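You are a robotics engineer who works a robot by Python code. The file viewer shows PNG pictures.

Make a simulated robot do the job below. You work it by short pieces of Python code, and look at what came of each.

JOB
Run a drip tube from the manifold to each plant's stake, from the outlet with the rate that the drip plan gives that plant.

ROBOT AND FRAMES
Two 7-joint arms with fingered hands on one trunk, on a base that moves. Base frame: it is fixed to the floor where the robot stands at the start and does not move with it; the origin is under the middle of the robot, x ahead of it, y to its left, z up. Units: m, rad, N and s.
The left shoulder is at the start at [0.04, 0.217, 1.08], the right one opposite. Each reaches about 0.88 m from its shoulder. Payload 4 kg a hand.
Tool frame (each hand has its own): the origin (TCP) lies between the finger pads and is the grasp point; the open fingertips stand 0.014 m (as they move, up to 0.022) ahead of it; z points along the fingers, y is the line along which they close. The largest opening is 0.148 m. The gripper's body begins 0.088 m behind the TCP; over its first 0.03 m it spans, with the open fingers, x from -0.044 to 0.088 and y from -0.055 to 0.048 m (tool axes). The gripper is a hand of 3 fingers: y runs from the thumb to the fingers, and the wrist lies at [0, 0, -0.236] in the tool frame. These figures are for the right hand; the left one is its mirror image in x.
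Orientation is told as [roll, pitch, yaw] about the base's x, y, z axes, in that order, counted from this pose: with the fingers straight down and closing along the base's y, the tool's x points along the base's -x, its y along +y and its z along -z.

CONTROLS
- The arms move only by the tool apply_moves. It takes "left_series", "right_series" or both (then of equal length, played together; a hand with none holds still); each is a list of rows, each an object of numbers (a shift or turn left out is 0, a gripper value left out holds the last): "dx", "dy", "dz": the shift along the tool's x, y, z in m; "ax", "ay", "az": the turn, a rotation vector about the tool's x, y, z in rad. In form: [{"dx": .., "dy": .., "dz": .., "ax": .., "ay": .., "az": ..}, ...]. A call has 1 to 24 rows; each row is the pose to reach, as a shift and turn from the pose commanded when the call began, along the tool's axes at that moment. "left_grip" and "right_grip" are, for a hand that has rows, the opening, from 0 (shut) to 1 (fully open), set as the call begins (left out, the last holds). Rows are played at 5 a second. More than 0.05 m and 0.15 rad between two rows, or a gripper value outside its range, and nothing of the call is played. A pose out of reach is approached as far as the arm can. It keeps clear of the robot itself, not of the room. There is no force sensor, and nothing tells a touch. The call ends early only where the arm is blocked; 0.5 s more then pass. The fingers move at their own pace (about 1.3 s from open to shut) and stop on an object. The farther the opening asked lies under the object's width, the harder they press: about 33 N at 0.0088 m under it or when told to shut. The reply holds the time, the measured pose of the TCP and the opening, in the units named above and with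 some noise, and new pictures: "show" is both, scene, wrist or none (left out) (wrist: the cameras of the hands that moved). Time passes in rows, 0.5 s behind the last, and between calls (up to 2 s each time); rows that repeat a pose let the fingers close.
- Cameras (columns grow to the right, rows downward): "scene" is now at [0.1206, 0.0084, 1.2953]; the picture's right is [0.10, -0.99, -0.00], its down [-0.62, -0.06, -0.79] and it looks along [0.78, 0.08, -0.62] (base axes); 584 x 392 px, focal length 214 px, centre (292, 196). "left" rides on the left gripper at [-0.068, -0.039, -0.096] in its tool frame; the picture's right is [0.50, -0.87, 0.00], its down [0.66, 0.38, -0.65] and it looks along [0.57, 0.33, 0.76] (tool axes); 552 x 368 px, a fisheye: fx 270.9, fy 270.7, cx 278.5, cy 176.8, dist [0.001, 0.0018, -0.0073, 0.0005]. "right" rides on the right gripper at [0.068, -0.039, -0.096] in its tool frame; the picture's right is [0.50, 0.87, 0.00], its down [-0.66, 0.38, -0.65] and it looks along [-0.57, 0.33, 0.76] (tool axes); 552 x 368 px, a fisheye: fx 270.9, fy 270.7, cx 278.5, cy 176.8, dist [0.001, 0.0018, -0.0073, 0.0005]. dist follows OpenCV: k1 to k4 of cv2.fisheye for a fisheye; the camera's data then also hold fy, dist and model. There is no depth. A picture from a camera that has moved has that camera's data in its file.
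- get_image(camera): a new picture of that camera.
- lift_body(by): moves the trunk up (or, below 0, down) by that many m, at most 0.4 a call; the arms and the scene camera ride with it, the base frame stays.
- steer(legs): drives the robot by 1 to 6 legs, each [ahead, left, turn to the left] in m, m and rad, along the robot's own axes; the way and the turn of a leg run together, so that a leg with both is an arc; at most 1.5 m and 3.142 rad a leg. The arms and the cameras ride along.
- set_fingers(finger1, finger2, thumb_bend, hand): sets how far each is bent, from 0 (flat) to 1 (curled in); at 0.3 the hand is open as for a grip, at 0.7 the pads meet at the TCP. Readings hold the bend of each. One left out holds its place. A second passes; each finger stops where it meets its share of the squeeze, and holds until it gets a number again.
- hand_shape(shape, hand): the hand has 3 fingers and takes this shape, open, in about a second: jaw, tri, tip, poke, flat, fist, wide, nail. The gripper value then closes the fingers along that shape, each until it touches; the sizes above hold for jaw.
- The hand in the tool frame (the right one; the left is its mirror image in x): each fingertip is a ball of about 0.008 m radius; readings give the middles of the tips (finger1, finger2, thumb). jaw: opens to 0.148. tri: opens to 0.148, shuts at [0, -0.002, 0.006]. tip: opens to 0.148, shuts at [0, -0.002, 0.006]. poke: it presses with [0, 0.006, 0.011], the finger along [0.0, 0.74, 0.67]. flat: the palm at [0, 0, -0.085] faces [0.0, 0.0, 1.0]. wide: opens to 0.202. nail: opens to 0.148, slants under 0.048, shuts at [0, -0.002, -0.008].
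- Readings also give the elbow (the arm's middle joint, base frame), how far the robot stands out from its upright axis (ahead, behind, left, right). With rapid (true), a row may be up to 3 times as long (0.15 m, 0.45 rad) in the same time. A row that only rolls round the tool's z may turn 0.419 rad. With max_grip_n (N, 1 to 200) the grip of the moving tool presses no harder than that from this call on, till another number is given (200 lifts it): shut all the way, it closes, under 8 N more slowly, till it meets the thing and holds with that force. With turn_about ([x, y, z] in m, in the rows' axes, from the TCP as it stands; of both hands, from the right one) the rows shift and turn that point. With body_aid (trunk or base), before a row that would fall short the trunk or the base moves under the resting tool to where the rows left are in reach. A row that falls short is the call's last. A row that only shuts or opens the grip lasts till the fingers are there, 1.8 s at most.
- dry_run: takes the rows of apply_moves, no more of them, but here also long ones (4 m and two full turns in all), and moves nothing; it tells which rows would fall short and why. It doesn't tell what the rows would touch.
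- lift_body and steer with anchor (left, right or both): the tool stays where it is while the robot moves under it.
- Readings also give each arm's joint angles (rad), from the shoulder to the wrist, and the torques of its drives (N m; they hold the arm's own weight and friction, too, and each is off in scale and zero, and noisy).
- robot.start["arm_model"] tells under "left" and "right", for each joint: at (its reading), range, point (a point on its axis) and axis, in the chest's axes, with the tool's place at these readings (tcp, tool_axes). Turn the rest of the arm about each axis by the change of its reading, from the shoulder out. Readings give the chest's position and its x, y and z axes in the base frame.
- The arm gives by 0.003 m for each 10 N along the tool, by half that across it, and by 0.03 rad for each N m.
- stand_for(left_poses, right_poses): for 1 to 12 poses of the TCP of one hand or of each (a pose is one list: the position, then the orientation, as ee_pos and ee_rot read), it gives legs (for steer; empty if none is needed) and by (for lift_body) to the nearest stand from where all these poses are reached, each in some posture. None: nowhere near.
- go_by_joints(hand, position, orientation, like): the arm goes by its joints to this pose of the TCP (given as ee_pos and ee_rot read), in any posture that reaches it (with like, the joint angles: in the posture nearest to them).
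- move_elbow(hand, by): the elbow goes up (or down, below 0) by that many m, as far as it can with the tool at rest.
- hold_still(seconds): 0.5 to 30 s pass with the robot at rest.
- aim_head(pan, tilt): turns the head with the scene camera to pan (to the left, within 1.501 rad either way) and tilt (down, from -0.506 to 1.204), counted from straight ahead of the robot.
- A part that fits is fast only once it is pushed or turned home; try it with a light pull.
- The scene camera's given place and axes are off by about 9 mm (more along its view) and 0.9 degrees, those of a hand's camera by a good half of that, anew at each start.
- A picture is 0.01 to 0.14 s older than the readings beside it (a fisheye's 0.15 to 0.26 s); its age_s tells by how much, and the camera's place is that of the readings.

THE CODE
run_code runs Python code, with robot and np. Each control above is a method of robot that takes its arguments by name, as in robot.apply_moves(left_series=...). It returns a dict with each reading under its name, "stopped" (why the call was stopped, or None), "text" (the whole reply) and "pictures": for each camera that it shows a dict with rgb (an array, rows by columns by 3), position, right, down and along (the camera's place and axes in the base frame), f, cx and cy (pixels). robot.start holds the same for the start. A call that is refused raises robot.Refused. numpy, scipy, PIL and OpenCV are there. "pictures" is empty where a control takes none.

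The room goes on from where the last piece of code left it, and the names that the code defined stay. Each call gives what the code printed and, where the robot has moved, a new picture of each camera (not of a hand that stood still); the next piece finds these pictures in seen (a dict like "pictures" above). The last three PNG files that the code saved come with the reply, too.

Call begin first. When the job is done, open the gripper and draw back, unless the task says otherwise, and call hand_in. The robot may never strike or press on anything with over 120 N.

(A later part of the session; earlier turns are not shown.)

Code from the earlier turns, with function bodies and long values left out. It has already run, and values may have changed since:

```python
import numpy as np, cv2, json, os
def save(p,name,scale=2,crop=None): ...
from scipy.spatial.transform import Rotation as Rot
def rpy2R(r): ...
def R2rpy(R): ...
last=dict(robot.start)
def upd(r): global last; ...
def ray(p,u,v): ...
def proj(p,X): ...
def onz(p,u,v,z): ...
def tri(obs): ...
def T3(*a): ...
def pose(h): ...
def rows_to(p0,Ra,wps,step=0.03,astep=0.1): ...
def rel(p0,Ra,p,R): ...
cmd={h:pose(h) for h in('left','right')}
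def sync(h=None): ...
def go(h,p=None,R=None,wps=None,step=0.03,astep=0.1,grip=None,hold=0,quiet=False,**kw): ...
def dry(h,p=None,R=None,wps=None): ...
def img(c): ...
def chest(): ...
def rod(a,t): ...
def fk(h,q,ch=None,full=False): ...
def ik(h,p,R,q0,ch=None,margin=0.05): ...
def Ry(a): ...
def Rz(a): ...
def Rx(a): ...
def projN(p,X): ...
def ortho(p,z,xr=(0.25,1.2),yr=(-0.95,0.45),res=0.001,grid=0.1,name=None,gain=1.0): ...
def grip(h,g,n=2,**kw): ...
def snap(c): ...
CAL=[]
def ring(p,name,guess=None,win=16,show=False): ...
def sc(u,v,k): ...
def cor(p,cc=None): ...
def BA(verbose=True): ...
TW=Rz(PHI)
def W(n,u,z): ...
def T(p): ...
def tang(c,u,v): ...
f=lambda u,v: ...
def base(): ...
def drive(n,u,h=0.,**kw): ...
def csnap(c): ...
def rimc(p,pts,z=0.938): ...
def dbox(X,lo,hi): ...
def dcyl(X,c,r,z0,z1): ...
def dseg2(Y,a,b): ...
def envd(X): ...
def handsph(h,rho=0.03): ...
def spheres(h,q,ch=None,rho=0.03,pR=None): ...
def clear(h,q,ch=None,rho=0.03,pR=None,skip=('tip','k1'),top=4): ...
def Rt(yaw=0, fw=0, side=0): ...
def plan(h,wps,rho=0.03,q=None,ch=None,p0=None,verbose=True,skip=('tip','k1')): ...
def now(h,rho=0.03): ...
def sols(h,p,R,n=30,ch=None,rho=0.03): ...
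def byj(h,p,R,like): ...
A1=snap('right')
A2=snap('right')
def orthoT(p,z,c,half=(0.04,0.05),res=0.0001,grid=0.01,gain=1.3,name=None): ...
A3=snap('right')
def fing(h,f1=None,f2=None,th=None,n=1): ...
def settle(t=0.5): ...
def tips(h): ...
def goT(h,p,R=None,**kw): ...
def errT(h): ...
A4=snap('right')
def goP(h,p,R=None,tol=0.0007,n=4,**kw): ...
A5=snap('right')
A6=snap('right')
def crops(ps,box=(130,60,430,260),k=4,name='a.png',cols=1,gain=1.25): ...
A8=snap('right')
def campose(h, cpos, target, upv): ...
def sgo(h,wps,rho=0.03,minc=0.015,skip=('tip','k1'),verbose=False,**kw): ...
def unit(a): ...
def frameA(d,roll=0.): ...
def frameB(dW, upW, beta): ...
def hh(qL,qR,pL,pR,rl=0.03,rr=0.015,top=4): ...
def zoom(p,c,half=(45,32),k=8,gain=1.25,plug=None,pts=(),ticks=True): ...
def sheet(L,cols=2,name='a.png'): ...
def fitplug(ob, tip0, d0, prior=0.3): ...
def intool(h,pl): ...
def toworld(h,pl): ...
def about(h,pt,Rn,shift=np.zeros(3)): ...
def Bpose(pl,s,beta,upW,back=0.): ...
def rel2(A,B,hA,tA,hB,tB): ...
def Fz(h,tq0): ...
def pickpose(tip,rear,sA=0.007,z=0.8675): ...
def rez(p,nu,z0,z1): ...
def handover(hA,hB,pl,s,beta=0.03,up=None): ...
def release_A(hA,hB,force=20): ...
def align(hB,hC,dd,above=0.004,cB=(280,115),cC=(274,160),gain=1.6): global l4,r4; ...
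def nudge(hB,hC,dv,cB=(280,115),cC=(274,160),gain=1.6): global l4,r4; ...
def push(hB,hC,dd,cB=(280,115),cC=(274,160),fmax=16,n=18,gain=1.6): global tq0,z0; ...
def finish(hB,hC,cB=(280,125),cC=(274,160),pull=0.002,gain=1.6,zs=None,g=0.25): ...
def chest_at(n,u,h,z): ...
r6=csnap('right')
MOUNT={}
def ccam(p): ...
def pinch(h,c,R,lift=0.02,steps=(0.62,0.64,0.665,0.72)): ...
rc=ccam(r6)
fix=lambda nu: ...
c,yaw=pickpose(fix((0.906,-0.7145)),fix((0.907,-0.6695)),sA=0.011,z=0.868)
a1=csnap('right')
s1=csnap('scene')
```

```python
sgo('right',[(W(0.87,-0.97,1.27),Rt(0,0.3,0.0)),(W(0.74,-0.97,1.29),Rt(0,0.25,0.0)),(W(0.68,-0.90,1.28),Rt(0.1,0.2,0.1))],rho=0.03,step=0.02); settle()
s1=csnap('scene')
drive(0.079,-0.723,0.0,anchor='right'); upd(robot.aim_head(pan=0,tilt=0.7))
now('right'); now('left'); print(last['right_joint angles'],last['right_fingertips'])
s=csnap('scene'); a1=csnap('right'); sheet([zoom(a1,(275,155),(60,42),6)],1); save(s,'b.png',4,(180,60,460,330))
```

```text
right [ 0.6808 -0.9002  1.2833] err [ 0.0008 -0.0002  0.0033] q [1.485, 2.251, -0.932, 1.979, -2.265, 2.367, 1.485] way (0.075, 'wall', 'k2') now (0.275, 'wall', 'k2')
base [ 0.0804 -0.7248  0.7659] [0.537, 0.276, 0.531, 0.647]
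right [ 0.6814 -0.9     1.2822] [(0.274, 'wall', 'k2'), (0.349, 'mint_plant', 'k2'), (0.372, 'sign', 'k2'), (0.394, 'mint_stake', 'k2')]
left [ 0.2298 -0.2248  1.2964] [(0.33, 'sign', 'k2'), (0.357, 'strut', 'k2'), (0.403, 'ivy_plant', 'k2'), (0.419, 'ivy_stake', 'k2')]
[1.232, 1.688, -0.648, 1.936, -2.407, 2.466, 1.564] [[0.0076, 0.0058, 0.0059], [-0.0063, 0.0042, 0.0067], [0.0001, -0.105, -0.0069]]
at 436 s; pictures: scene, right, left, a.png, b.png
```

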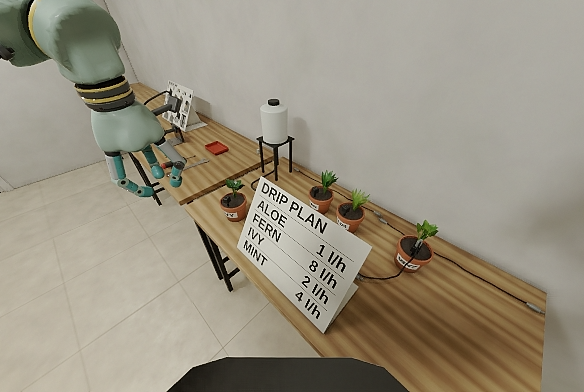

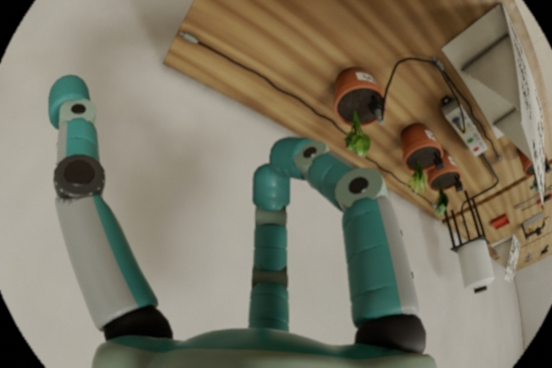

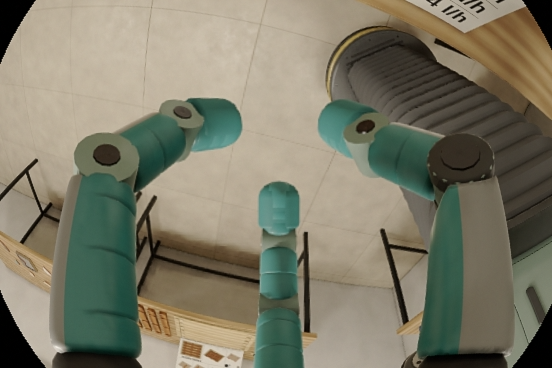

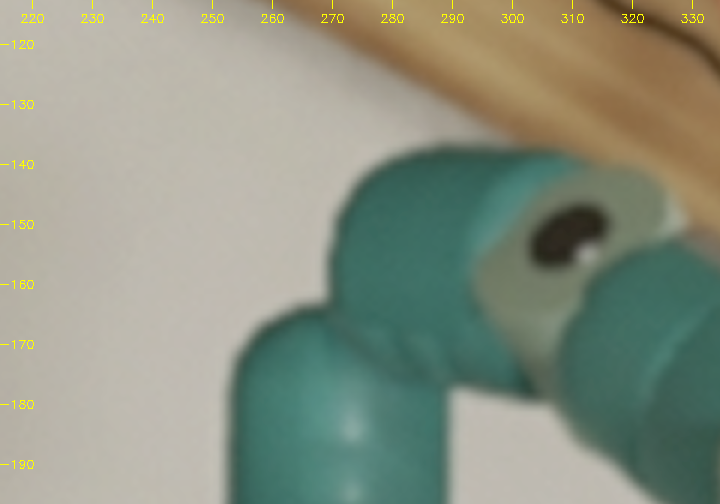

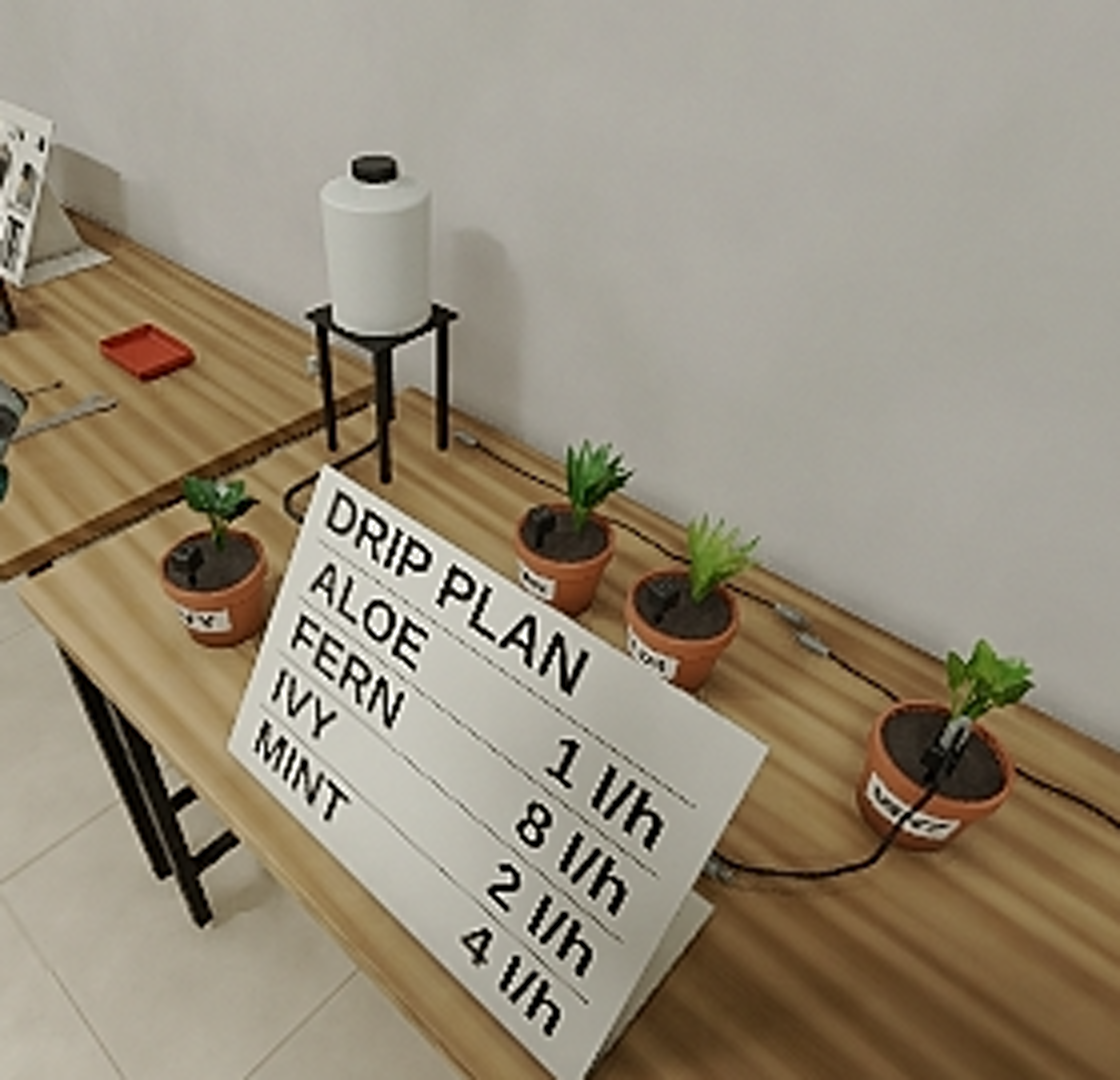

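```python
print(T(onz(a1,187,37,0.861)))
fing('right',0.5,0.5,0.46,n=2)
drive(0.08,-0.724,1.0)
sgo('right',[(W(0.78,-0.93,1.2),Rt(0.2,0.25,0.0))],rho=0.05,skip=())
upd(robot.lift_body(by=-0.12)); settle(); sync(); upd(robot.aim_head(pan=-1.2,tilt=0.8))
sgo('right',[(W(0.84,-0.97,0.97),Rt(0.0,0.2,0.0))],rho=0.05,skip=()); settle()
r6=ccam(snap('right')); orthoT(r6,0.861,(0.88,-0.93),(0.1,0.15),res=0.00025,grid=0.02,name='a.png')
```

```text
[ 0.89   -0.9974  0.861 ]
[0.5, 0.5, 0.46] [[0.0393, 0.0215, 0.0062], [-0.039, 0.0214, 0.0059], [0.0005, -0.052, 0.0065]]
base [ 0.0773 -0.7226  0.9949] [0.537, 0.276, 0.531, 0.647]
right [ 0.7818 -0.9339  1.2018] err [ 0.0018 -0.0039  0.0018] q [1.347, 2.012, -1.15, 1.717, -2.231, 1.927, 1.463] way (0.171, 'wall', 'k1') now (0.169, 'wall', 'k1')
right [ 0.8428 -0.9674  0.9701] err [0.0028 0.0026 0.0001] q [1.527, 1.892, -1.587, 1.377, -2.112, 1.593, 1.592] way (0.099, 'table', 'tip') now (0.099, 'table', 'tip')
at 451 s; pictures: scene, right, left, a.png
```

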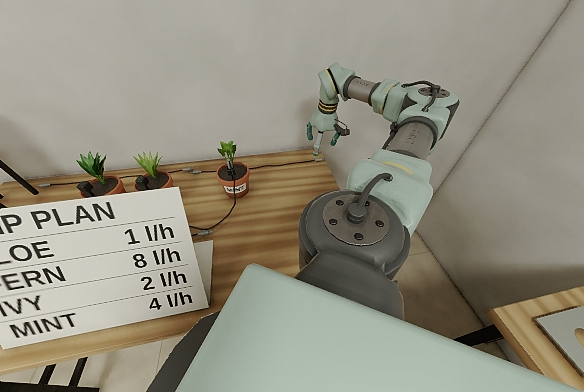

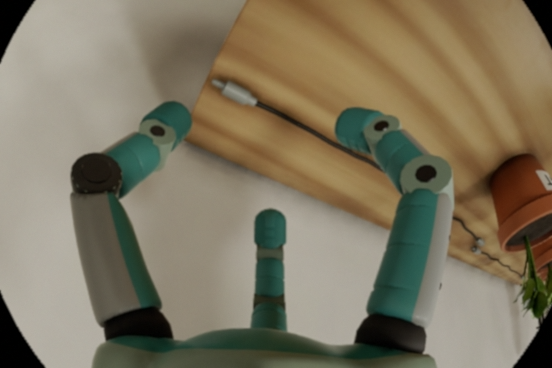

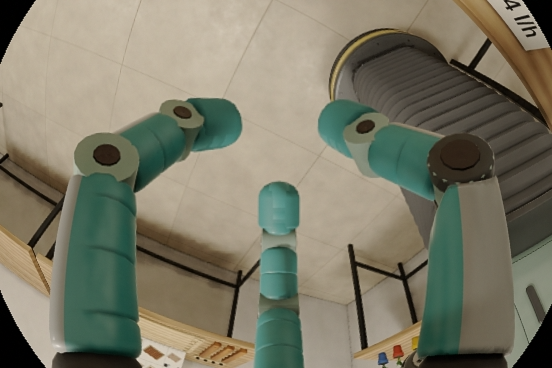

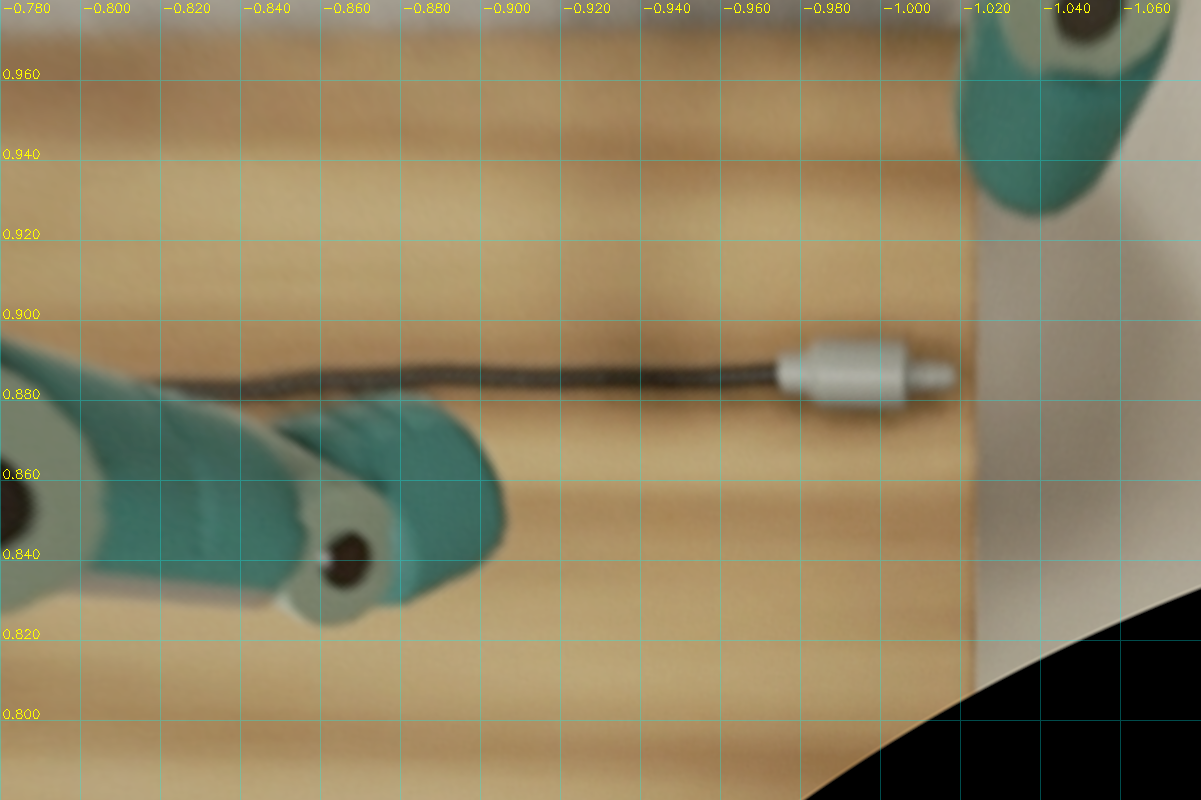

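```python
def touch(h,c,R,z0=0.874,zmin=0.860,f=3.0):
    go(h,W(c[0],c[1],z0+0.004),R,quiet=True,step=0.01); go(h,W(c[0],c[1],z0),R,quiet=True,hold=1)
    go(h,W(c[0],c[1],z0-0.002),R,quiet=True,hold=1); t0=np.array(last[h+'_joint torques']); z=z0-0.002; log=[]
    while z>zmin:
        z-=0.001; go(h,W(c[0],c[1],z),R,quiet=True); F=Fz(h,t0)[2]; log.append((round(z,3),round(float(F),1)))
        if F>f: break
    print(log,tips(h)[:,2]); return z,F
c,yaw=pickpose((0.8862,-1.0185),(0.8868,-0.9738),sA=0.012); print(c,yaw)
go('right',quiet=True,max_grip_n=10); fing('right',0.615,0.615,0.5)
sgo('right',[(W(c[0]-0.01,c[1],0.92),Rt(yaw,0.05)),(W(c[0],c[1],0.885),Rt(yaw,0.0))],rho=0.03); settle()
r6=ccam(snap('right')); orthoT(r6,0.861,(0.886,-1.0),(0.03,0.04),name='a.png')
```

```text
(np.float64(0.8863792055122786), np.float64(-1.0051491893352533), 0.8675) -0.013422012740092094
[0.6, 0.6, 0.5] [[0.0246, 0.0143, 0.0061], [-0.0226, 0.0145, 0.0059], [-0.0001, -0.0451, 0.0061]]
right [ 0.8867 -1.0022  0.8882] err [0.0003 0.003  0.0032] q [1.307, 1.471, -1.925, 0.443, -1.452, 1.534, 1.025] way (0.046, 'wall', 'wrist') now (0.047, 'wall', 'wrist')
at 456 s; pictures: scene, right, a.png
```

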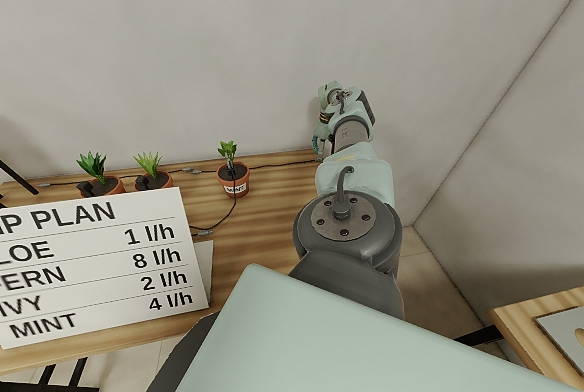

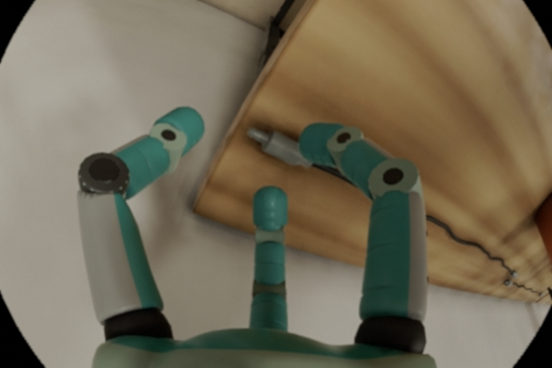

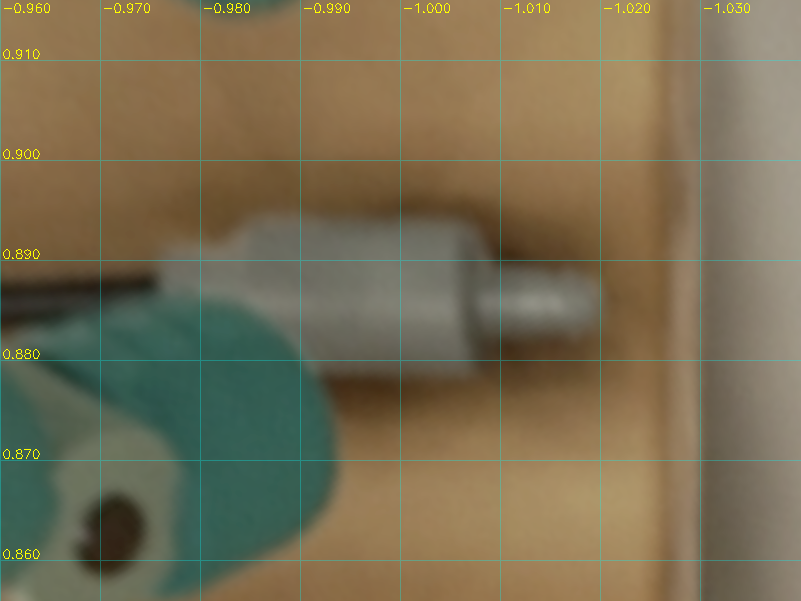

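```python
c,yaw=pickpose((0.8858,-1.0203),(0.8868,-0.9755),sA=0.012)
fing('right',0.625,0.625)
z,F=touch('right',c,Rt(yaw))
L=[csnap('right')]
go('right',W(c[0],c[1],z+0.002),quiet=True,hold=1)
for b in (0.64,0.66,0.71): fing('right',b,b)
L.append(csnap('right'))
go('right',W(c[0],c[1],z-0.002),quiet=True,hold=2); print(last['right_fingertips']); L.append(csnap('right'))
go('right',W(c[0],c[1],z+0.015),quiet=True,step=0.007); settle(); print(last['right_fingertips']); L.append(csnap('right'))
sheet([zoom(a,(275,155),(60,42),6) for a in L])
```

```text
[0.62, 0.62, 0.5] [[0.0201, 0.0125, 0.006], [-0.0202, 0.011, 0.0062], [-0.0001, -0.0451, 0.0061]]
[(0.871, -1.9), (0.87, -1.6), (0.869, -1.1), (0.868, -1.9), (0.867, 0.1), (0.866, -0.9), (0.865, -2.2), (0.864, -1.8), (0.863, -2.4), (0.862, -1.0), (0.861, -0.6), (0.86, 4.4)] [0.8595 0.859  0.8581]
[0.63, 0.64, 0.5] [[0.0192, 0.0097, 0.005], [-0.0165, 0.0105, 0.0049], [-0.0001, -0.0451, 0.0061]]
[0.67, 0.66, 0.5] [[0.0147, 0.0055, 0.0067], [-0.0127, 0.0063, 0.006], [-0.0001, -0.0451, 0.0061]]
[0.66, 0.66, 0.5] [[0.0131, 0.0073, 0.0064], [-0.0126, 0.0082, 0.0066], [-0.0001, -0.0451, 0.0061]]
[[0.0136, 0.0069, 0.0058], [-0.0122, 0.0089, 0.0063], [-0.0001, -0.0451, 0.0061]]
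[[0.0131, 0.0082, 0.0068], [-0.0142, 0.0086, 0.008], [-0.0001, -0.0451, 0.0061]]
at 473 s; pictures: scene, right, a.png
```

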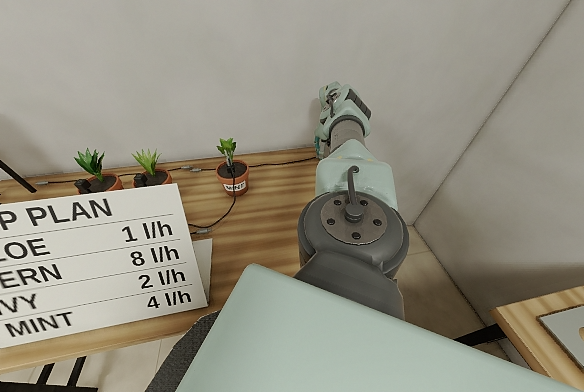

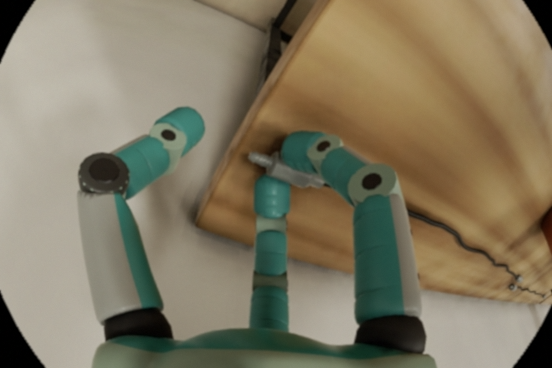

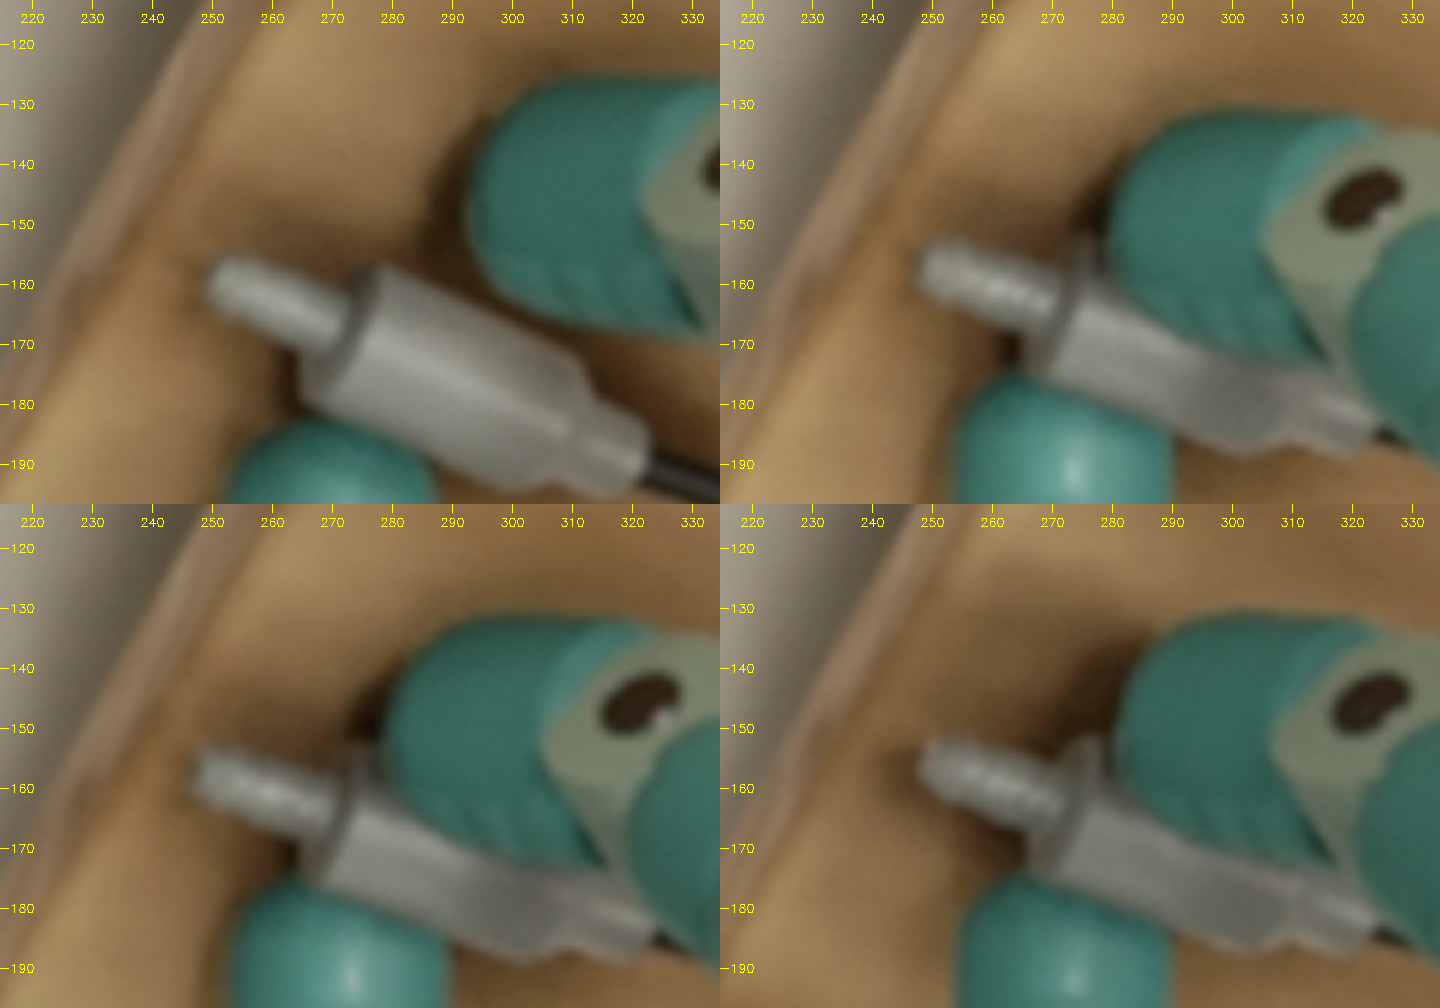

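```python
sgo('right',[(W(0.85,-0.98,0.895),Rt(-0.1,0.05)),(W(0.66,-0.94,0.895),Rt(-0.4,0.05))],rho=0.03,step=0.02); print(last['right_fingertips'])
for hd in (0.6,0.3,0.0):
    drive(0.08,-0.724,hd,anchor='right'); print(last['right_joint angles'],T(pose('right')[0]),last['right_fingertips'][:2]); now('left')
    if abs(base()[2]-hd)>0.08: break
upd(robot.aim_head(pan=-0.1,tilt=0.75))
a1=csnap('right'); sheet([zoom(a1,(275,155),(60,42),6)],1)
```

```text
right [ 0.6597 -0.9384  0.8973] err [-0.0003  0.0016  0.0023] q [1.826, 2.208, -1.885, 2.033, -2.356, 1.812, 2.251] way (0.059, 'table', 'k2') now (0.071, 'table', 'k2')
[[0.0131, 0.0082, 0.0068], [-0.013, 0.0096, 0.0079], [-0.0001, -0.0451, 0.0061]]
base [ 0.0778 -0.724   0.5989] [0.537, 0.276, 0.529, 0.646]
[1.873, 1.529, -2.114, 1.934, -2.149, 1.562, 2.536] [ 0.6605 -0.9392  0.8966] [[0.0131, 0.0082, 0.0068], [-0.013, 0.0096, 0.0079]]
left [ 0.311  -0.2575  1.1759] [(0.201, 'sign', 'k2'), (0.223, 'strut', 'k2'), (0.293, 'ivy_plant', 'k2'), (0.306, 'ivy_stake', 'k2')]
base [ 0.0768 -0.7285  0.2979] [0.545, 0.276, 0.53, 0.593]
[1.752, 1.03, -2.056, 1.728, -1.974, 1.421, 2.552] [ 0.6592 -0.9419  0.8958] [[0.0131, 0.0082, 0.0068], [-0.013, 0.0096, 0.0079]]
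left [ 0.44   -0.3487  1.1771] [(0.105, 'sign', 'k2'), (0.181, 'strut', 'k2'), (0.324, 'ivy_plant', 'k2'), (0.335, 'aloe_stake', 'k2')]
base [ 0.0835 -0.7186 -0.0031] [0.632, 0.276, 0.531, 0.476]
[1.66, 0.593, -1.955, 1.445, -1.894, 1.436, 2.398] [ 0.6593 -0.943   0.8957] [[0.0131, 0.0082, 0.0068], [-0.013, 0.0096, 0.0079]]
left [ 0.5377 -0.4668  1.1779] [(0.086, 'sign', 'k2'), (0.153, 'strut', 'k2'), (0.253, 'aloe_plant', 'k2'), (0.267, 'aloe_stake', 'k2')]
at 491 s; pictures: scene, right, left, a.png
```

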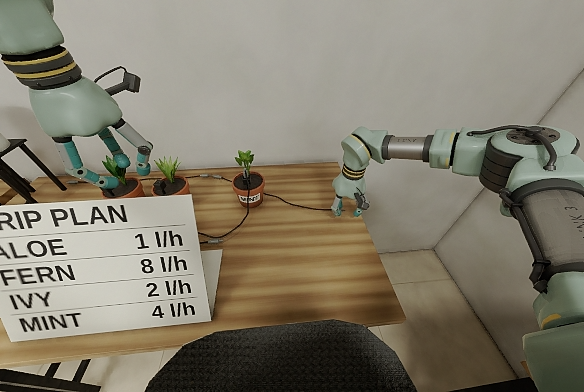

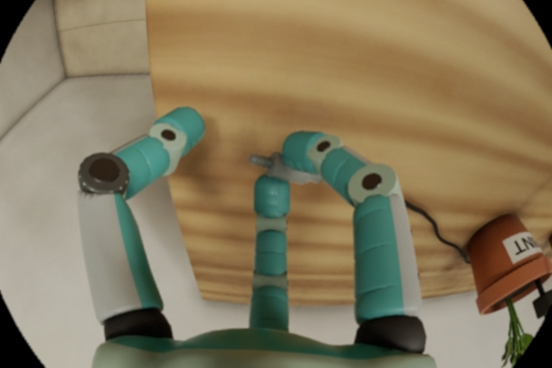

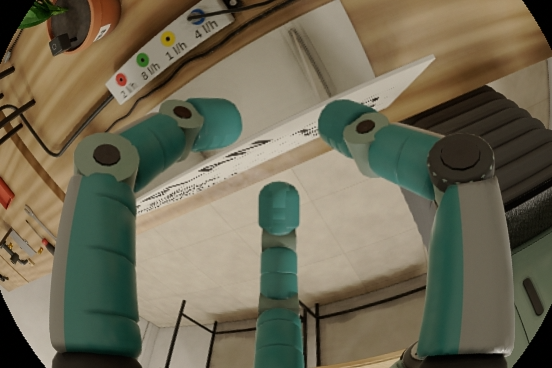

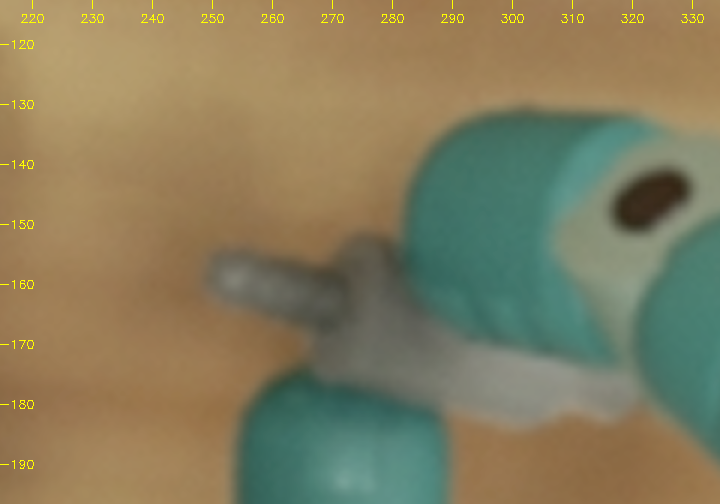

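```python
upd(robot.lift_body(by=0.12)); settle(); sync()
sgo('right',[(W(0.60,-0.95,1.12),Rt(-0.3,0.05)),(W(0.56,-0.93,1.24),Rt(-0.1,0.05,0.1))],rho=0.03,step=0.02); settle()
s1=csnap('scene'); print(last['right_fingertips'])
d=unit([0.25,-0.85,-0.45]); RA=frameA(d); H=W(0.62,-0.87,1.22)
sgo('right',[(H,RA)],rho=0.03,step=0.02)
RB=frameB(TW@unit([0.25,-0.9,-0.25]),-RA[:,2],0.0); pB=H+RA@np.array([0,0.025,0.009])
sgo('left',[(pB-RB[:,2]*0.17+[0,0,0.03],RB),(pB-RB[:,2]*0.08+[0,0,0.01],RB)],rho=0.03,grip=0.3); settle()
a=csnap('right'); b=csnap('left'); s=csnap('scene'); print(last['right_fingertips'])
sheet([zoom(a,(285,160)),zoom(b,proj(b,H)+[0,10])]); save(s,'b.png',5,(200,60,440,290))
```

```text
right [ 0.5618 -0.9277  1.2397] err [ 0.0018  0.0023 -0.0003] q [2.126, 0.766, -1.866, 1.813, -1.705, 1.763, 2.114] way (0.216, 'table', 'k2') now (0.36, 'sign', 'k2')
[[0.011, 0.0084, 0.006], [-0.011, 0.0081, 0.0074], [-0.0001, -0.0451, 0.0061]]
right [ 0.6204 -0.8694  1.2193] err [ 0.0004  0.0006 -0.0007] q [1.878, 0.654, -1.742, 1.389, -1.433, 1.719, 1.461] way (0.282, 'wall', 'wrist') now (0.282, 'wall', 'wrist')
left [ 0.591  -0.7686  1.255 ] err [-0.0008  0.0016  0.001 ] q [1.798, 0.677, -1.892, 2.002, -1.148, 0.033, -0.356] way (0.131, 'sign', 'wrist') now (0.132, 'sign', 'wrist')
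[[0.011, 0.0084, 0.006], [-0.011, 0.0081, 0.0074], [-0.0001, -0.0451, 0.0061]]
at 504 s; pictures: scene, right, left, a.png, b.png
```

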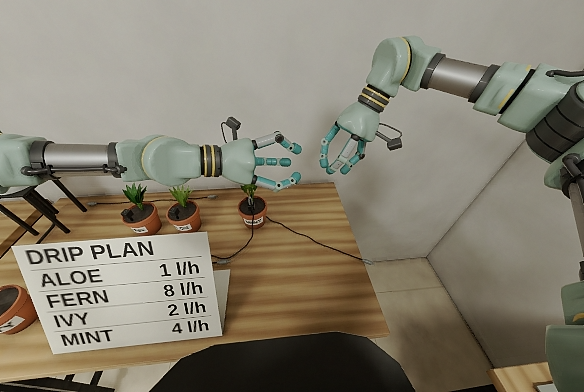

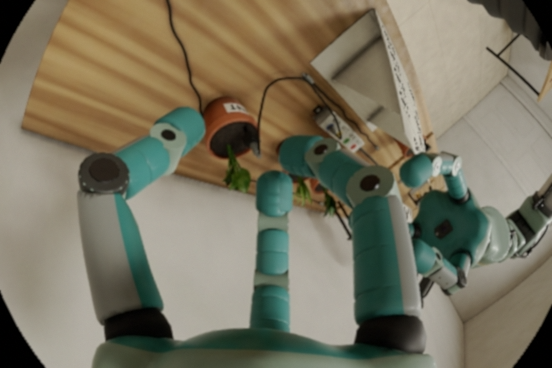

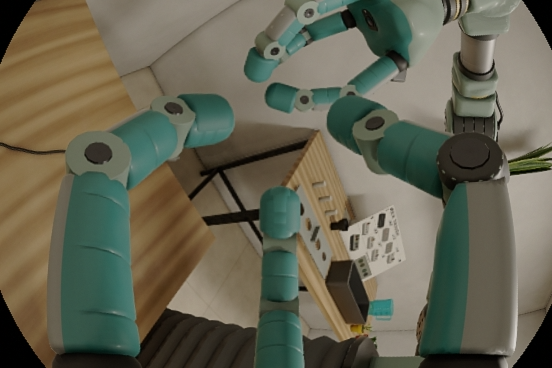

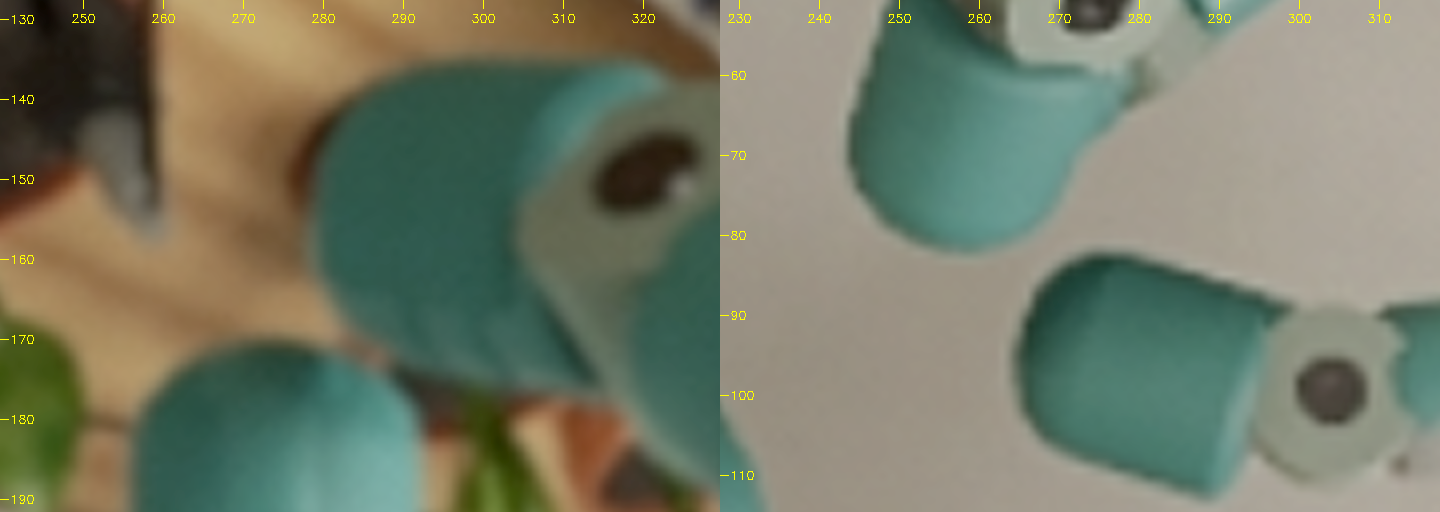

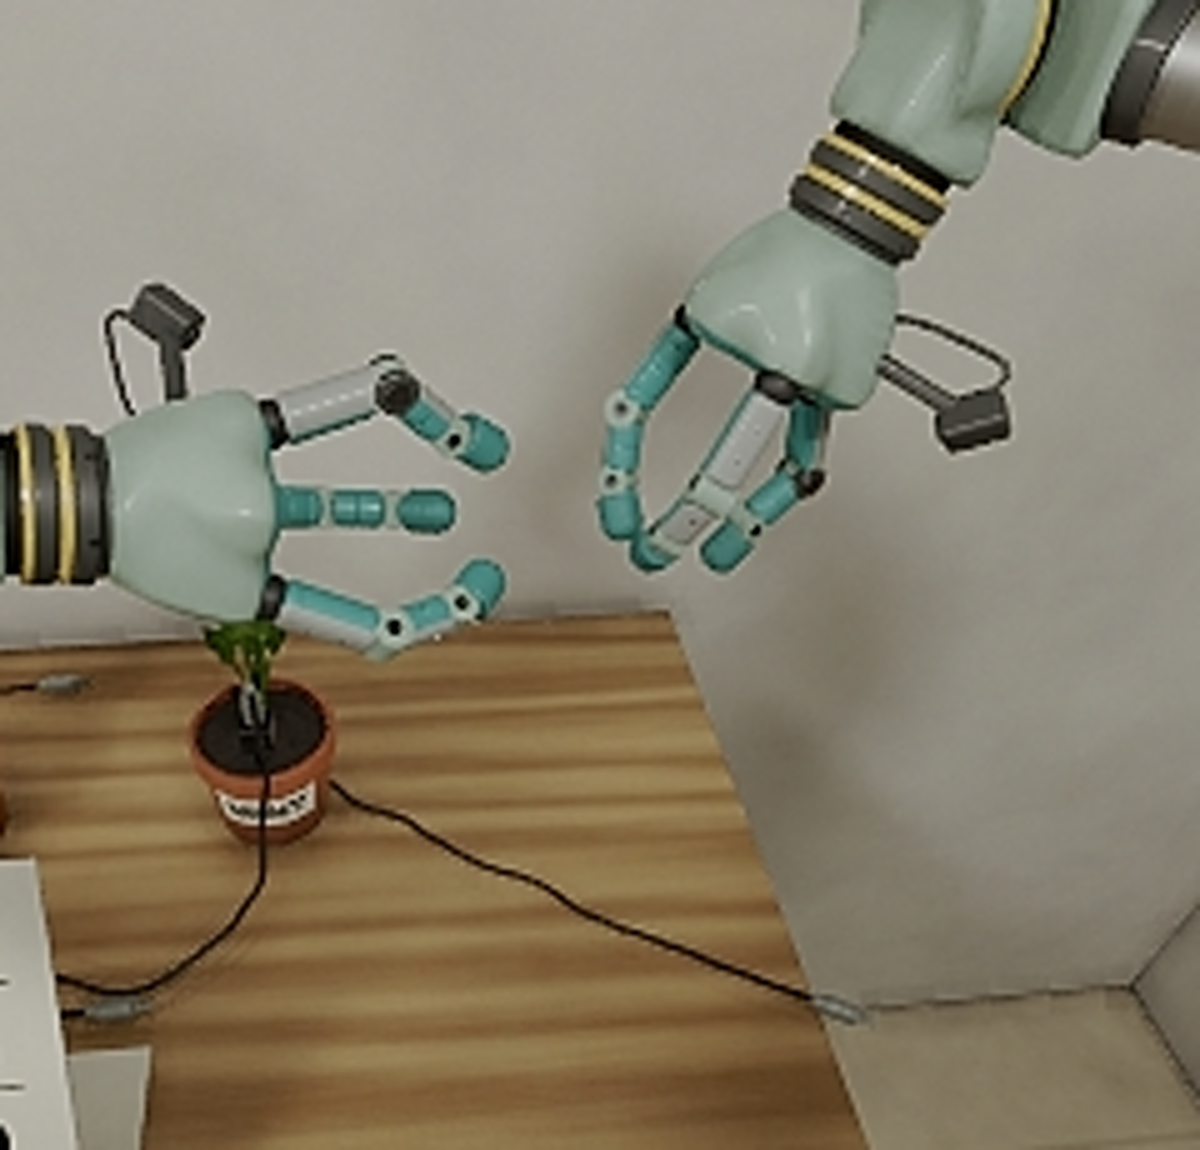

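```python
print(T(onz(s,200+840/5,60+1008/5,0.86)))
sgo('left',[(W(0.57,-0.62,1.27),RB)],rho=0.03)
go('right',quiet=True,max_grip_n=200); fing('right',0.55,0.55,0.46)
sgo('right',[(W(0.60,-0.98,1.1),Rt(0.6,0.1,0.0)),(W(0.60,-1.05,0.93),Rt(0.9,0.0,0.0))],rho=0.04); settle(); sync('right') if False else None
w1=ccam(snap('right'))
sgo('right',[(W(0.60,-1.05,0.93),Rt(-0.45,0.0,0.0))],rho=0.04); settle()
w2=ccam(snap('right')); X=W(0.60,-1.045,0.858)
sheet([zoom(w1,proj(w1,X),(60,42),6),zoom(w2,proj(w2,X),(60,42),6)])
```

```text
[ 0.5476 -1.0306  0.86  ]
left [ 0.5687 -0.6209  1.2702] err [-0.0013 -0.0009  0.0002] q [1.477, 1.093, -1.412, 2.053, -0.955, 0.562, -0.939] way (0.127, 'sign', 'palm') now (0.131, 'sign', 'k2')
[0.55, 0.55, 0.46] [[0.0302, 0.0169, 0.006], [-0.0299, 0.018, 0.0065], [0.0005, -0.0519, 0.006]]
right [ 0.5998 -1.0516  0.9312] err [-0.0002 -0.0016  0.0012] q [1.553, 0.819, -2.065, 1.525, -1.904, 1.248, 1.03] way (0.105, 'table', 'k2') now (0.106, 'table', 'k2')
right [ 0.5988 -1.0496  0.9303] err [-0.0012  0.0004  0.0003] q [1.457, 0.841, -1.916, 1.513, -2.004, 1.342, 2.335] way (0.105, 'table', 'k2') now (0.106, 'table', 'k2')
at 515 s; pictures: scene, right, left, a.png
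```

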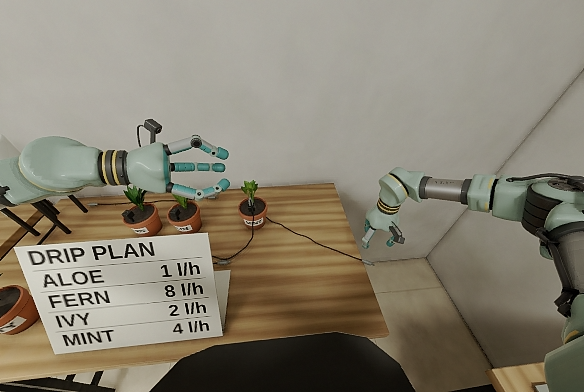

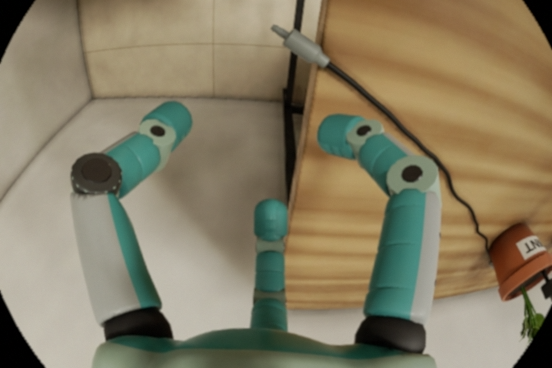

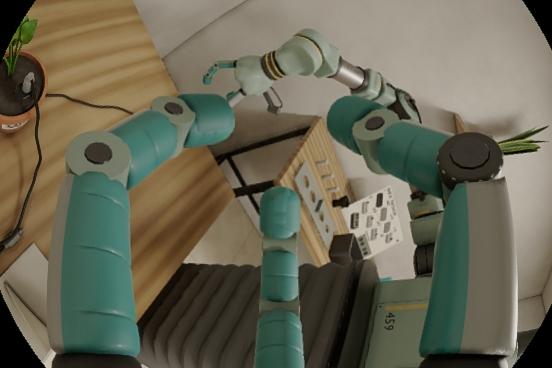

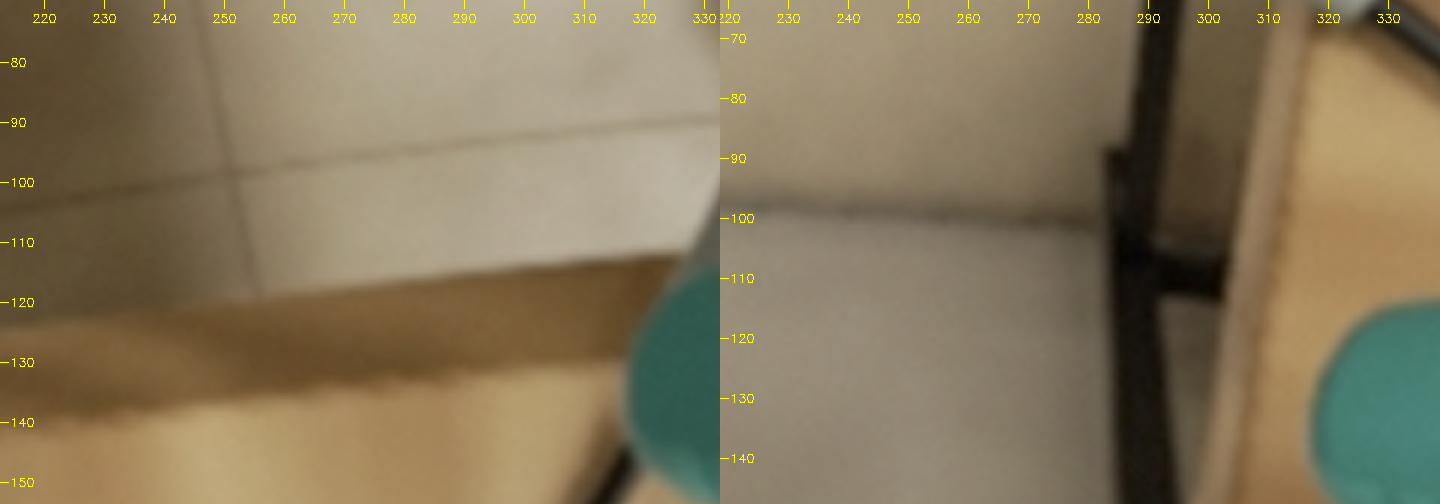

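```python
X=onz(w2,300,47,0.857); x=T(X); print(x)
sgo('right',[(W(x[0],x[1]-0.01,0.905),Rt(0.5))],rho=0.04); settle(); w1=ccam(snap('right'))
sgo('right',[(W(x[0]-0.005,x[1]-0.005,0.895),Rt(-0.7))],rho=0.04); settle(); w2=ccam(snap('right'))
sheet([zoom(w1,proj(w1,X),(60,42),6),zoom(w2,proj(w2,X),(60,42),6)])
```

```text
[ 0.5553 -1.0355  0.857 ]
right [ 0.5546 -1.047   0.9053] err [-0.0008 -0.0015  0.0003] q [1.464, 0.895, -2.028, 1.684, -2.059, 1.222, 1.58] way (0.08, 'table', 'k2') now (0.08, 'table', 'k2')
right [ 0.5499 -1.0395  0.8954] err [-0.0004  0.001   0.0004] q [1.363, 0.908, -1.888, 1.693, -2.149, 1.316, 2.754] way (0.07, 'table', 'k2') now (0.07, 'table', 'k2')
at 521 s; pictures: scene, right, a.png
```

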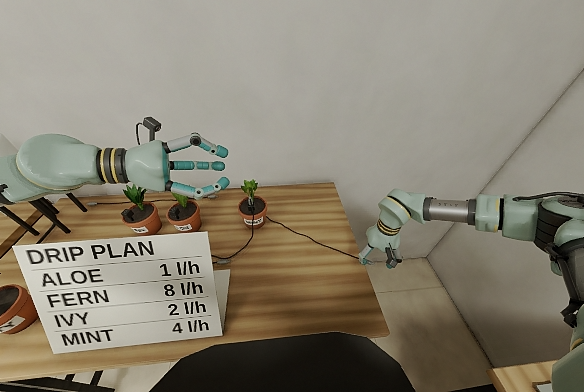

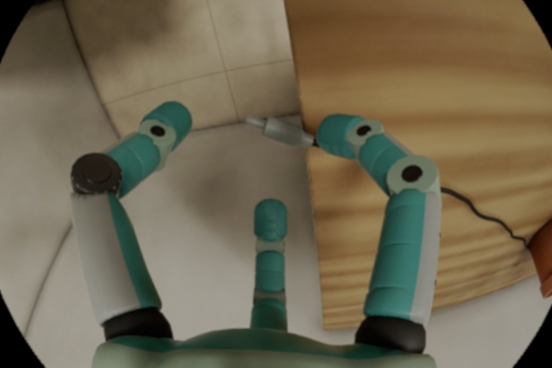

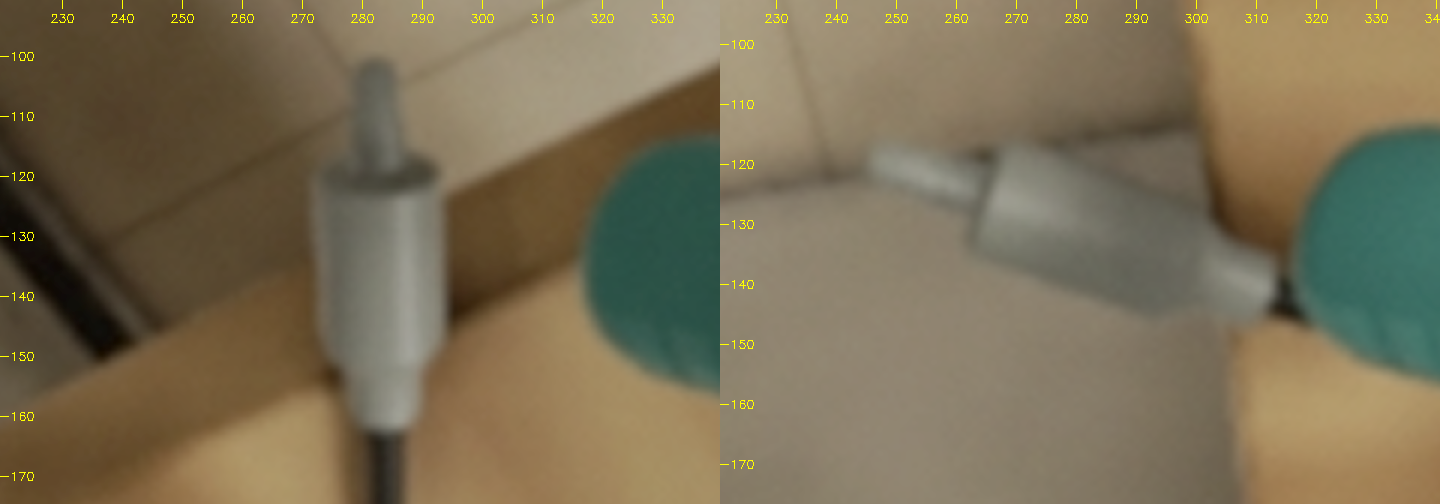

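```python
pl=fitplug([(w1,0,282,101),(w1,0.012,282.5,120),(w1,0.045,283.8,161),(w2,0,245.8,119),(w2,0.012,265.5,125),(w2,0.045,312,141)],X,TW@[-0.5,-0.8,0],prior=0.02); print(T(pl[0]),T(pl[1]))
go('right',W(0.62,-0.93,0.95),Rt(0.3),quiet=True); settle(); w3=ccam(snap('right'))
orthoT(w3,0.855,(0.68,-0.87),(0.17,0.2),res=0.0004,grid=0.02,name='a.png')
```

```text
res [ 0.9 -0.4  0.7 -2.3  0.1 -1.6  0.6  1.1 -0.4  1.   2.5  1.4]
[ 0.5418 -1.0543  0.856 ] [-0.4882 -0.8723 -0.028 ]
at 524 s; pictures: scene, right, a.png
```

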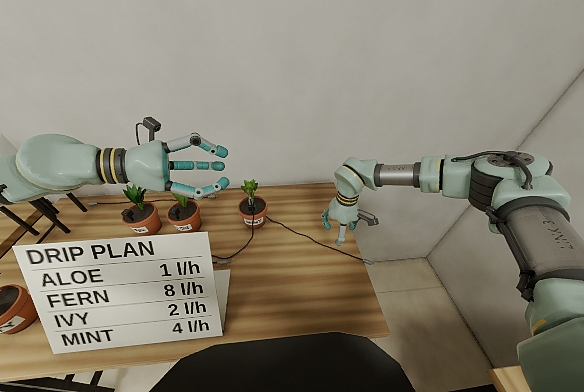

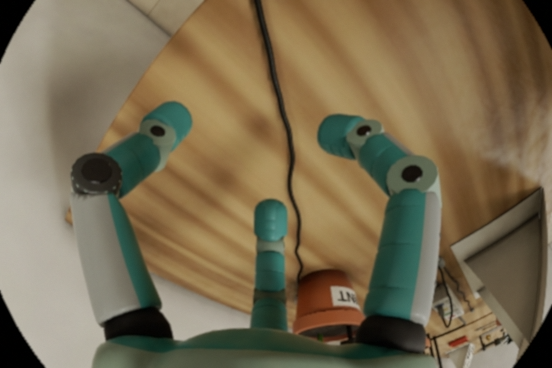

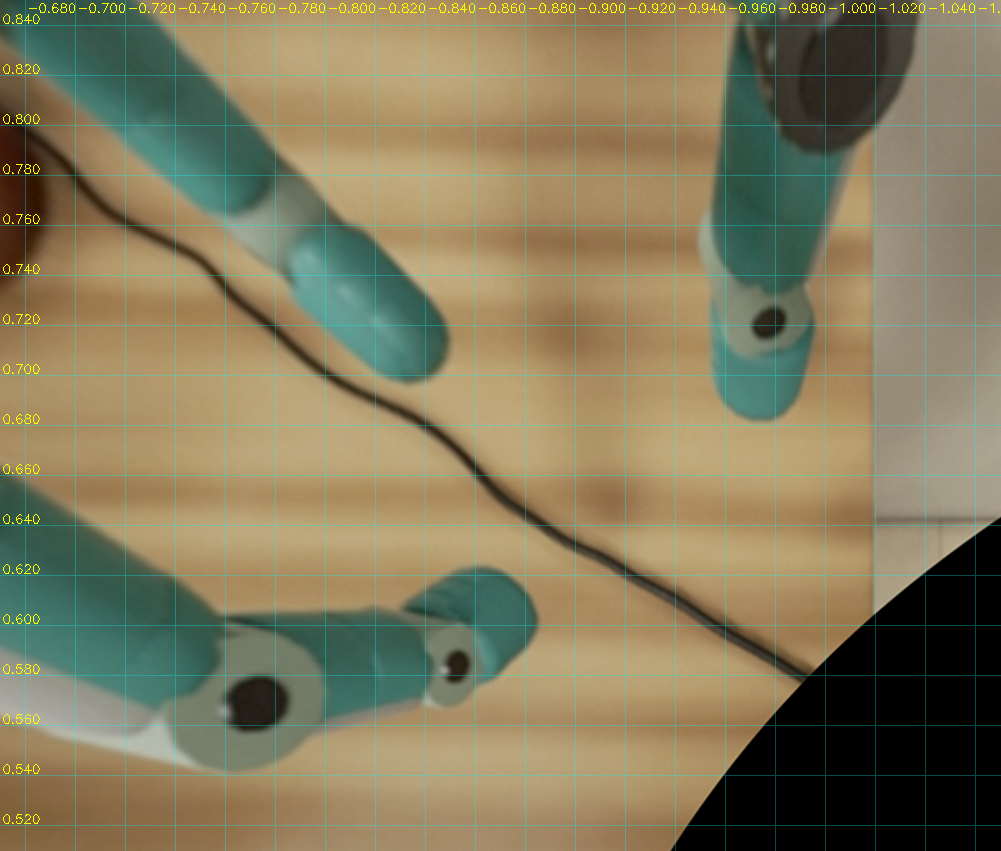

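```python
Rd=Rt(1.07); off=T(Rd@np.array([0,0.005,0]))
go('right',quiet=True,grip=0.0,hold=5,max_grip_n=8)
c=np.array([0.62,-0.922])-off[:2]
go('right',W(c[0],c[1],0.895),Rd,quiet=True)
z,F=touch('right',c,Rd,z0=0.878,f=3.0)
go('right',W(0.585,-0.78,z-0.001),quiet=True,step=0.01); print(errT('right'))
sgo('right',[(W(0.585,-0.79,0.92),Rd),(W(0.57,-0.88,0.93),Rt(0.2))]); go('right',quiet=True,max_grip_n=200); fing('right',0.6,0.6,0.5); settle()
w3=ccam(snap('right')); orthoT(w3,0.861,(0.58,-0.87),(0.09,0.12),res=0.00025,grid=0.02,name='a.png')
```

```text
[(0.875, -1.5), (0.874, -0.7), (0.873, -1.1), (0.872, 0.2), (0.871, -0.1), (0.87, -0.6), (0.869, 0.6), (0.868, 0.3), (0.867, 5.0)] [0.8639 0.8635 0.8648]
[ 0.0018 -0.0022  0.004 ]
right [ 0.5709 -0.8811  0.9303] err [ 0.0009 -0.0011  0.0003] q [1.459, 0.56, -1.918, 1.703, -2.133, 1.401, 2.159] way (0.068, 'table', 'k2') now (0.105, 'table', 'k2')
[0.6, 0.6, 0.5] [[0.0229, 0.0131, 0.0062], [-0.022, 0.0133, 0.0055], [0.0007, -0.0443, 0.0061]]
at 545 s; pictures: scene, right, a.png
```

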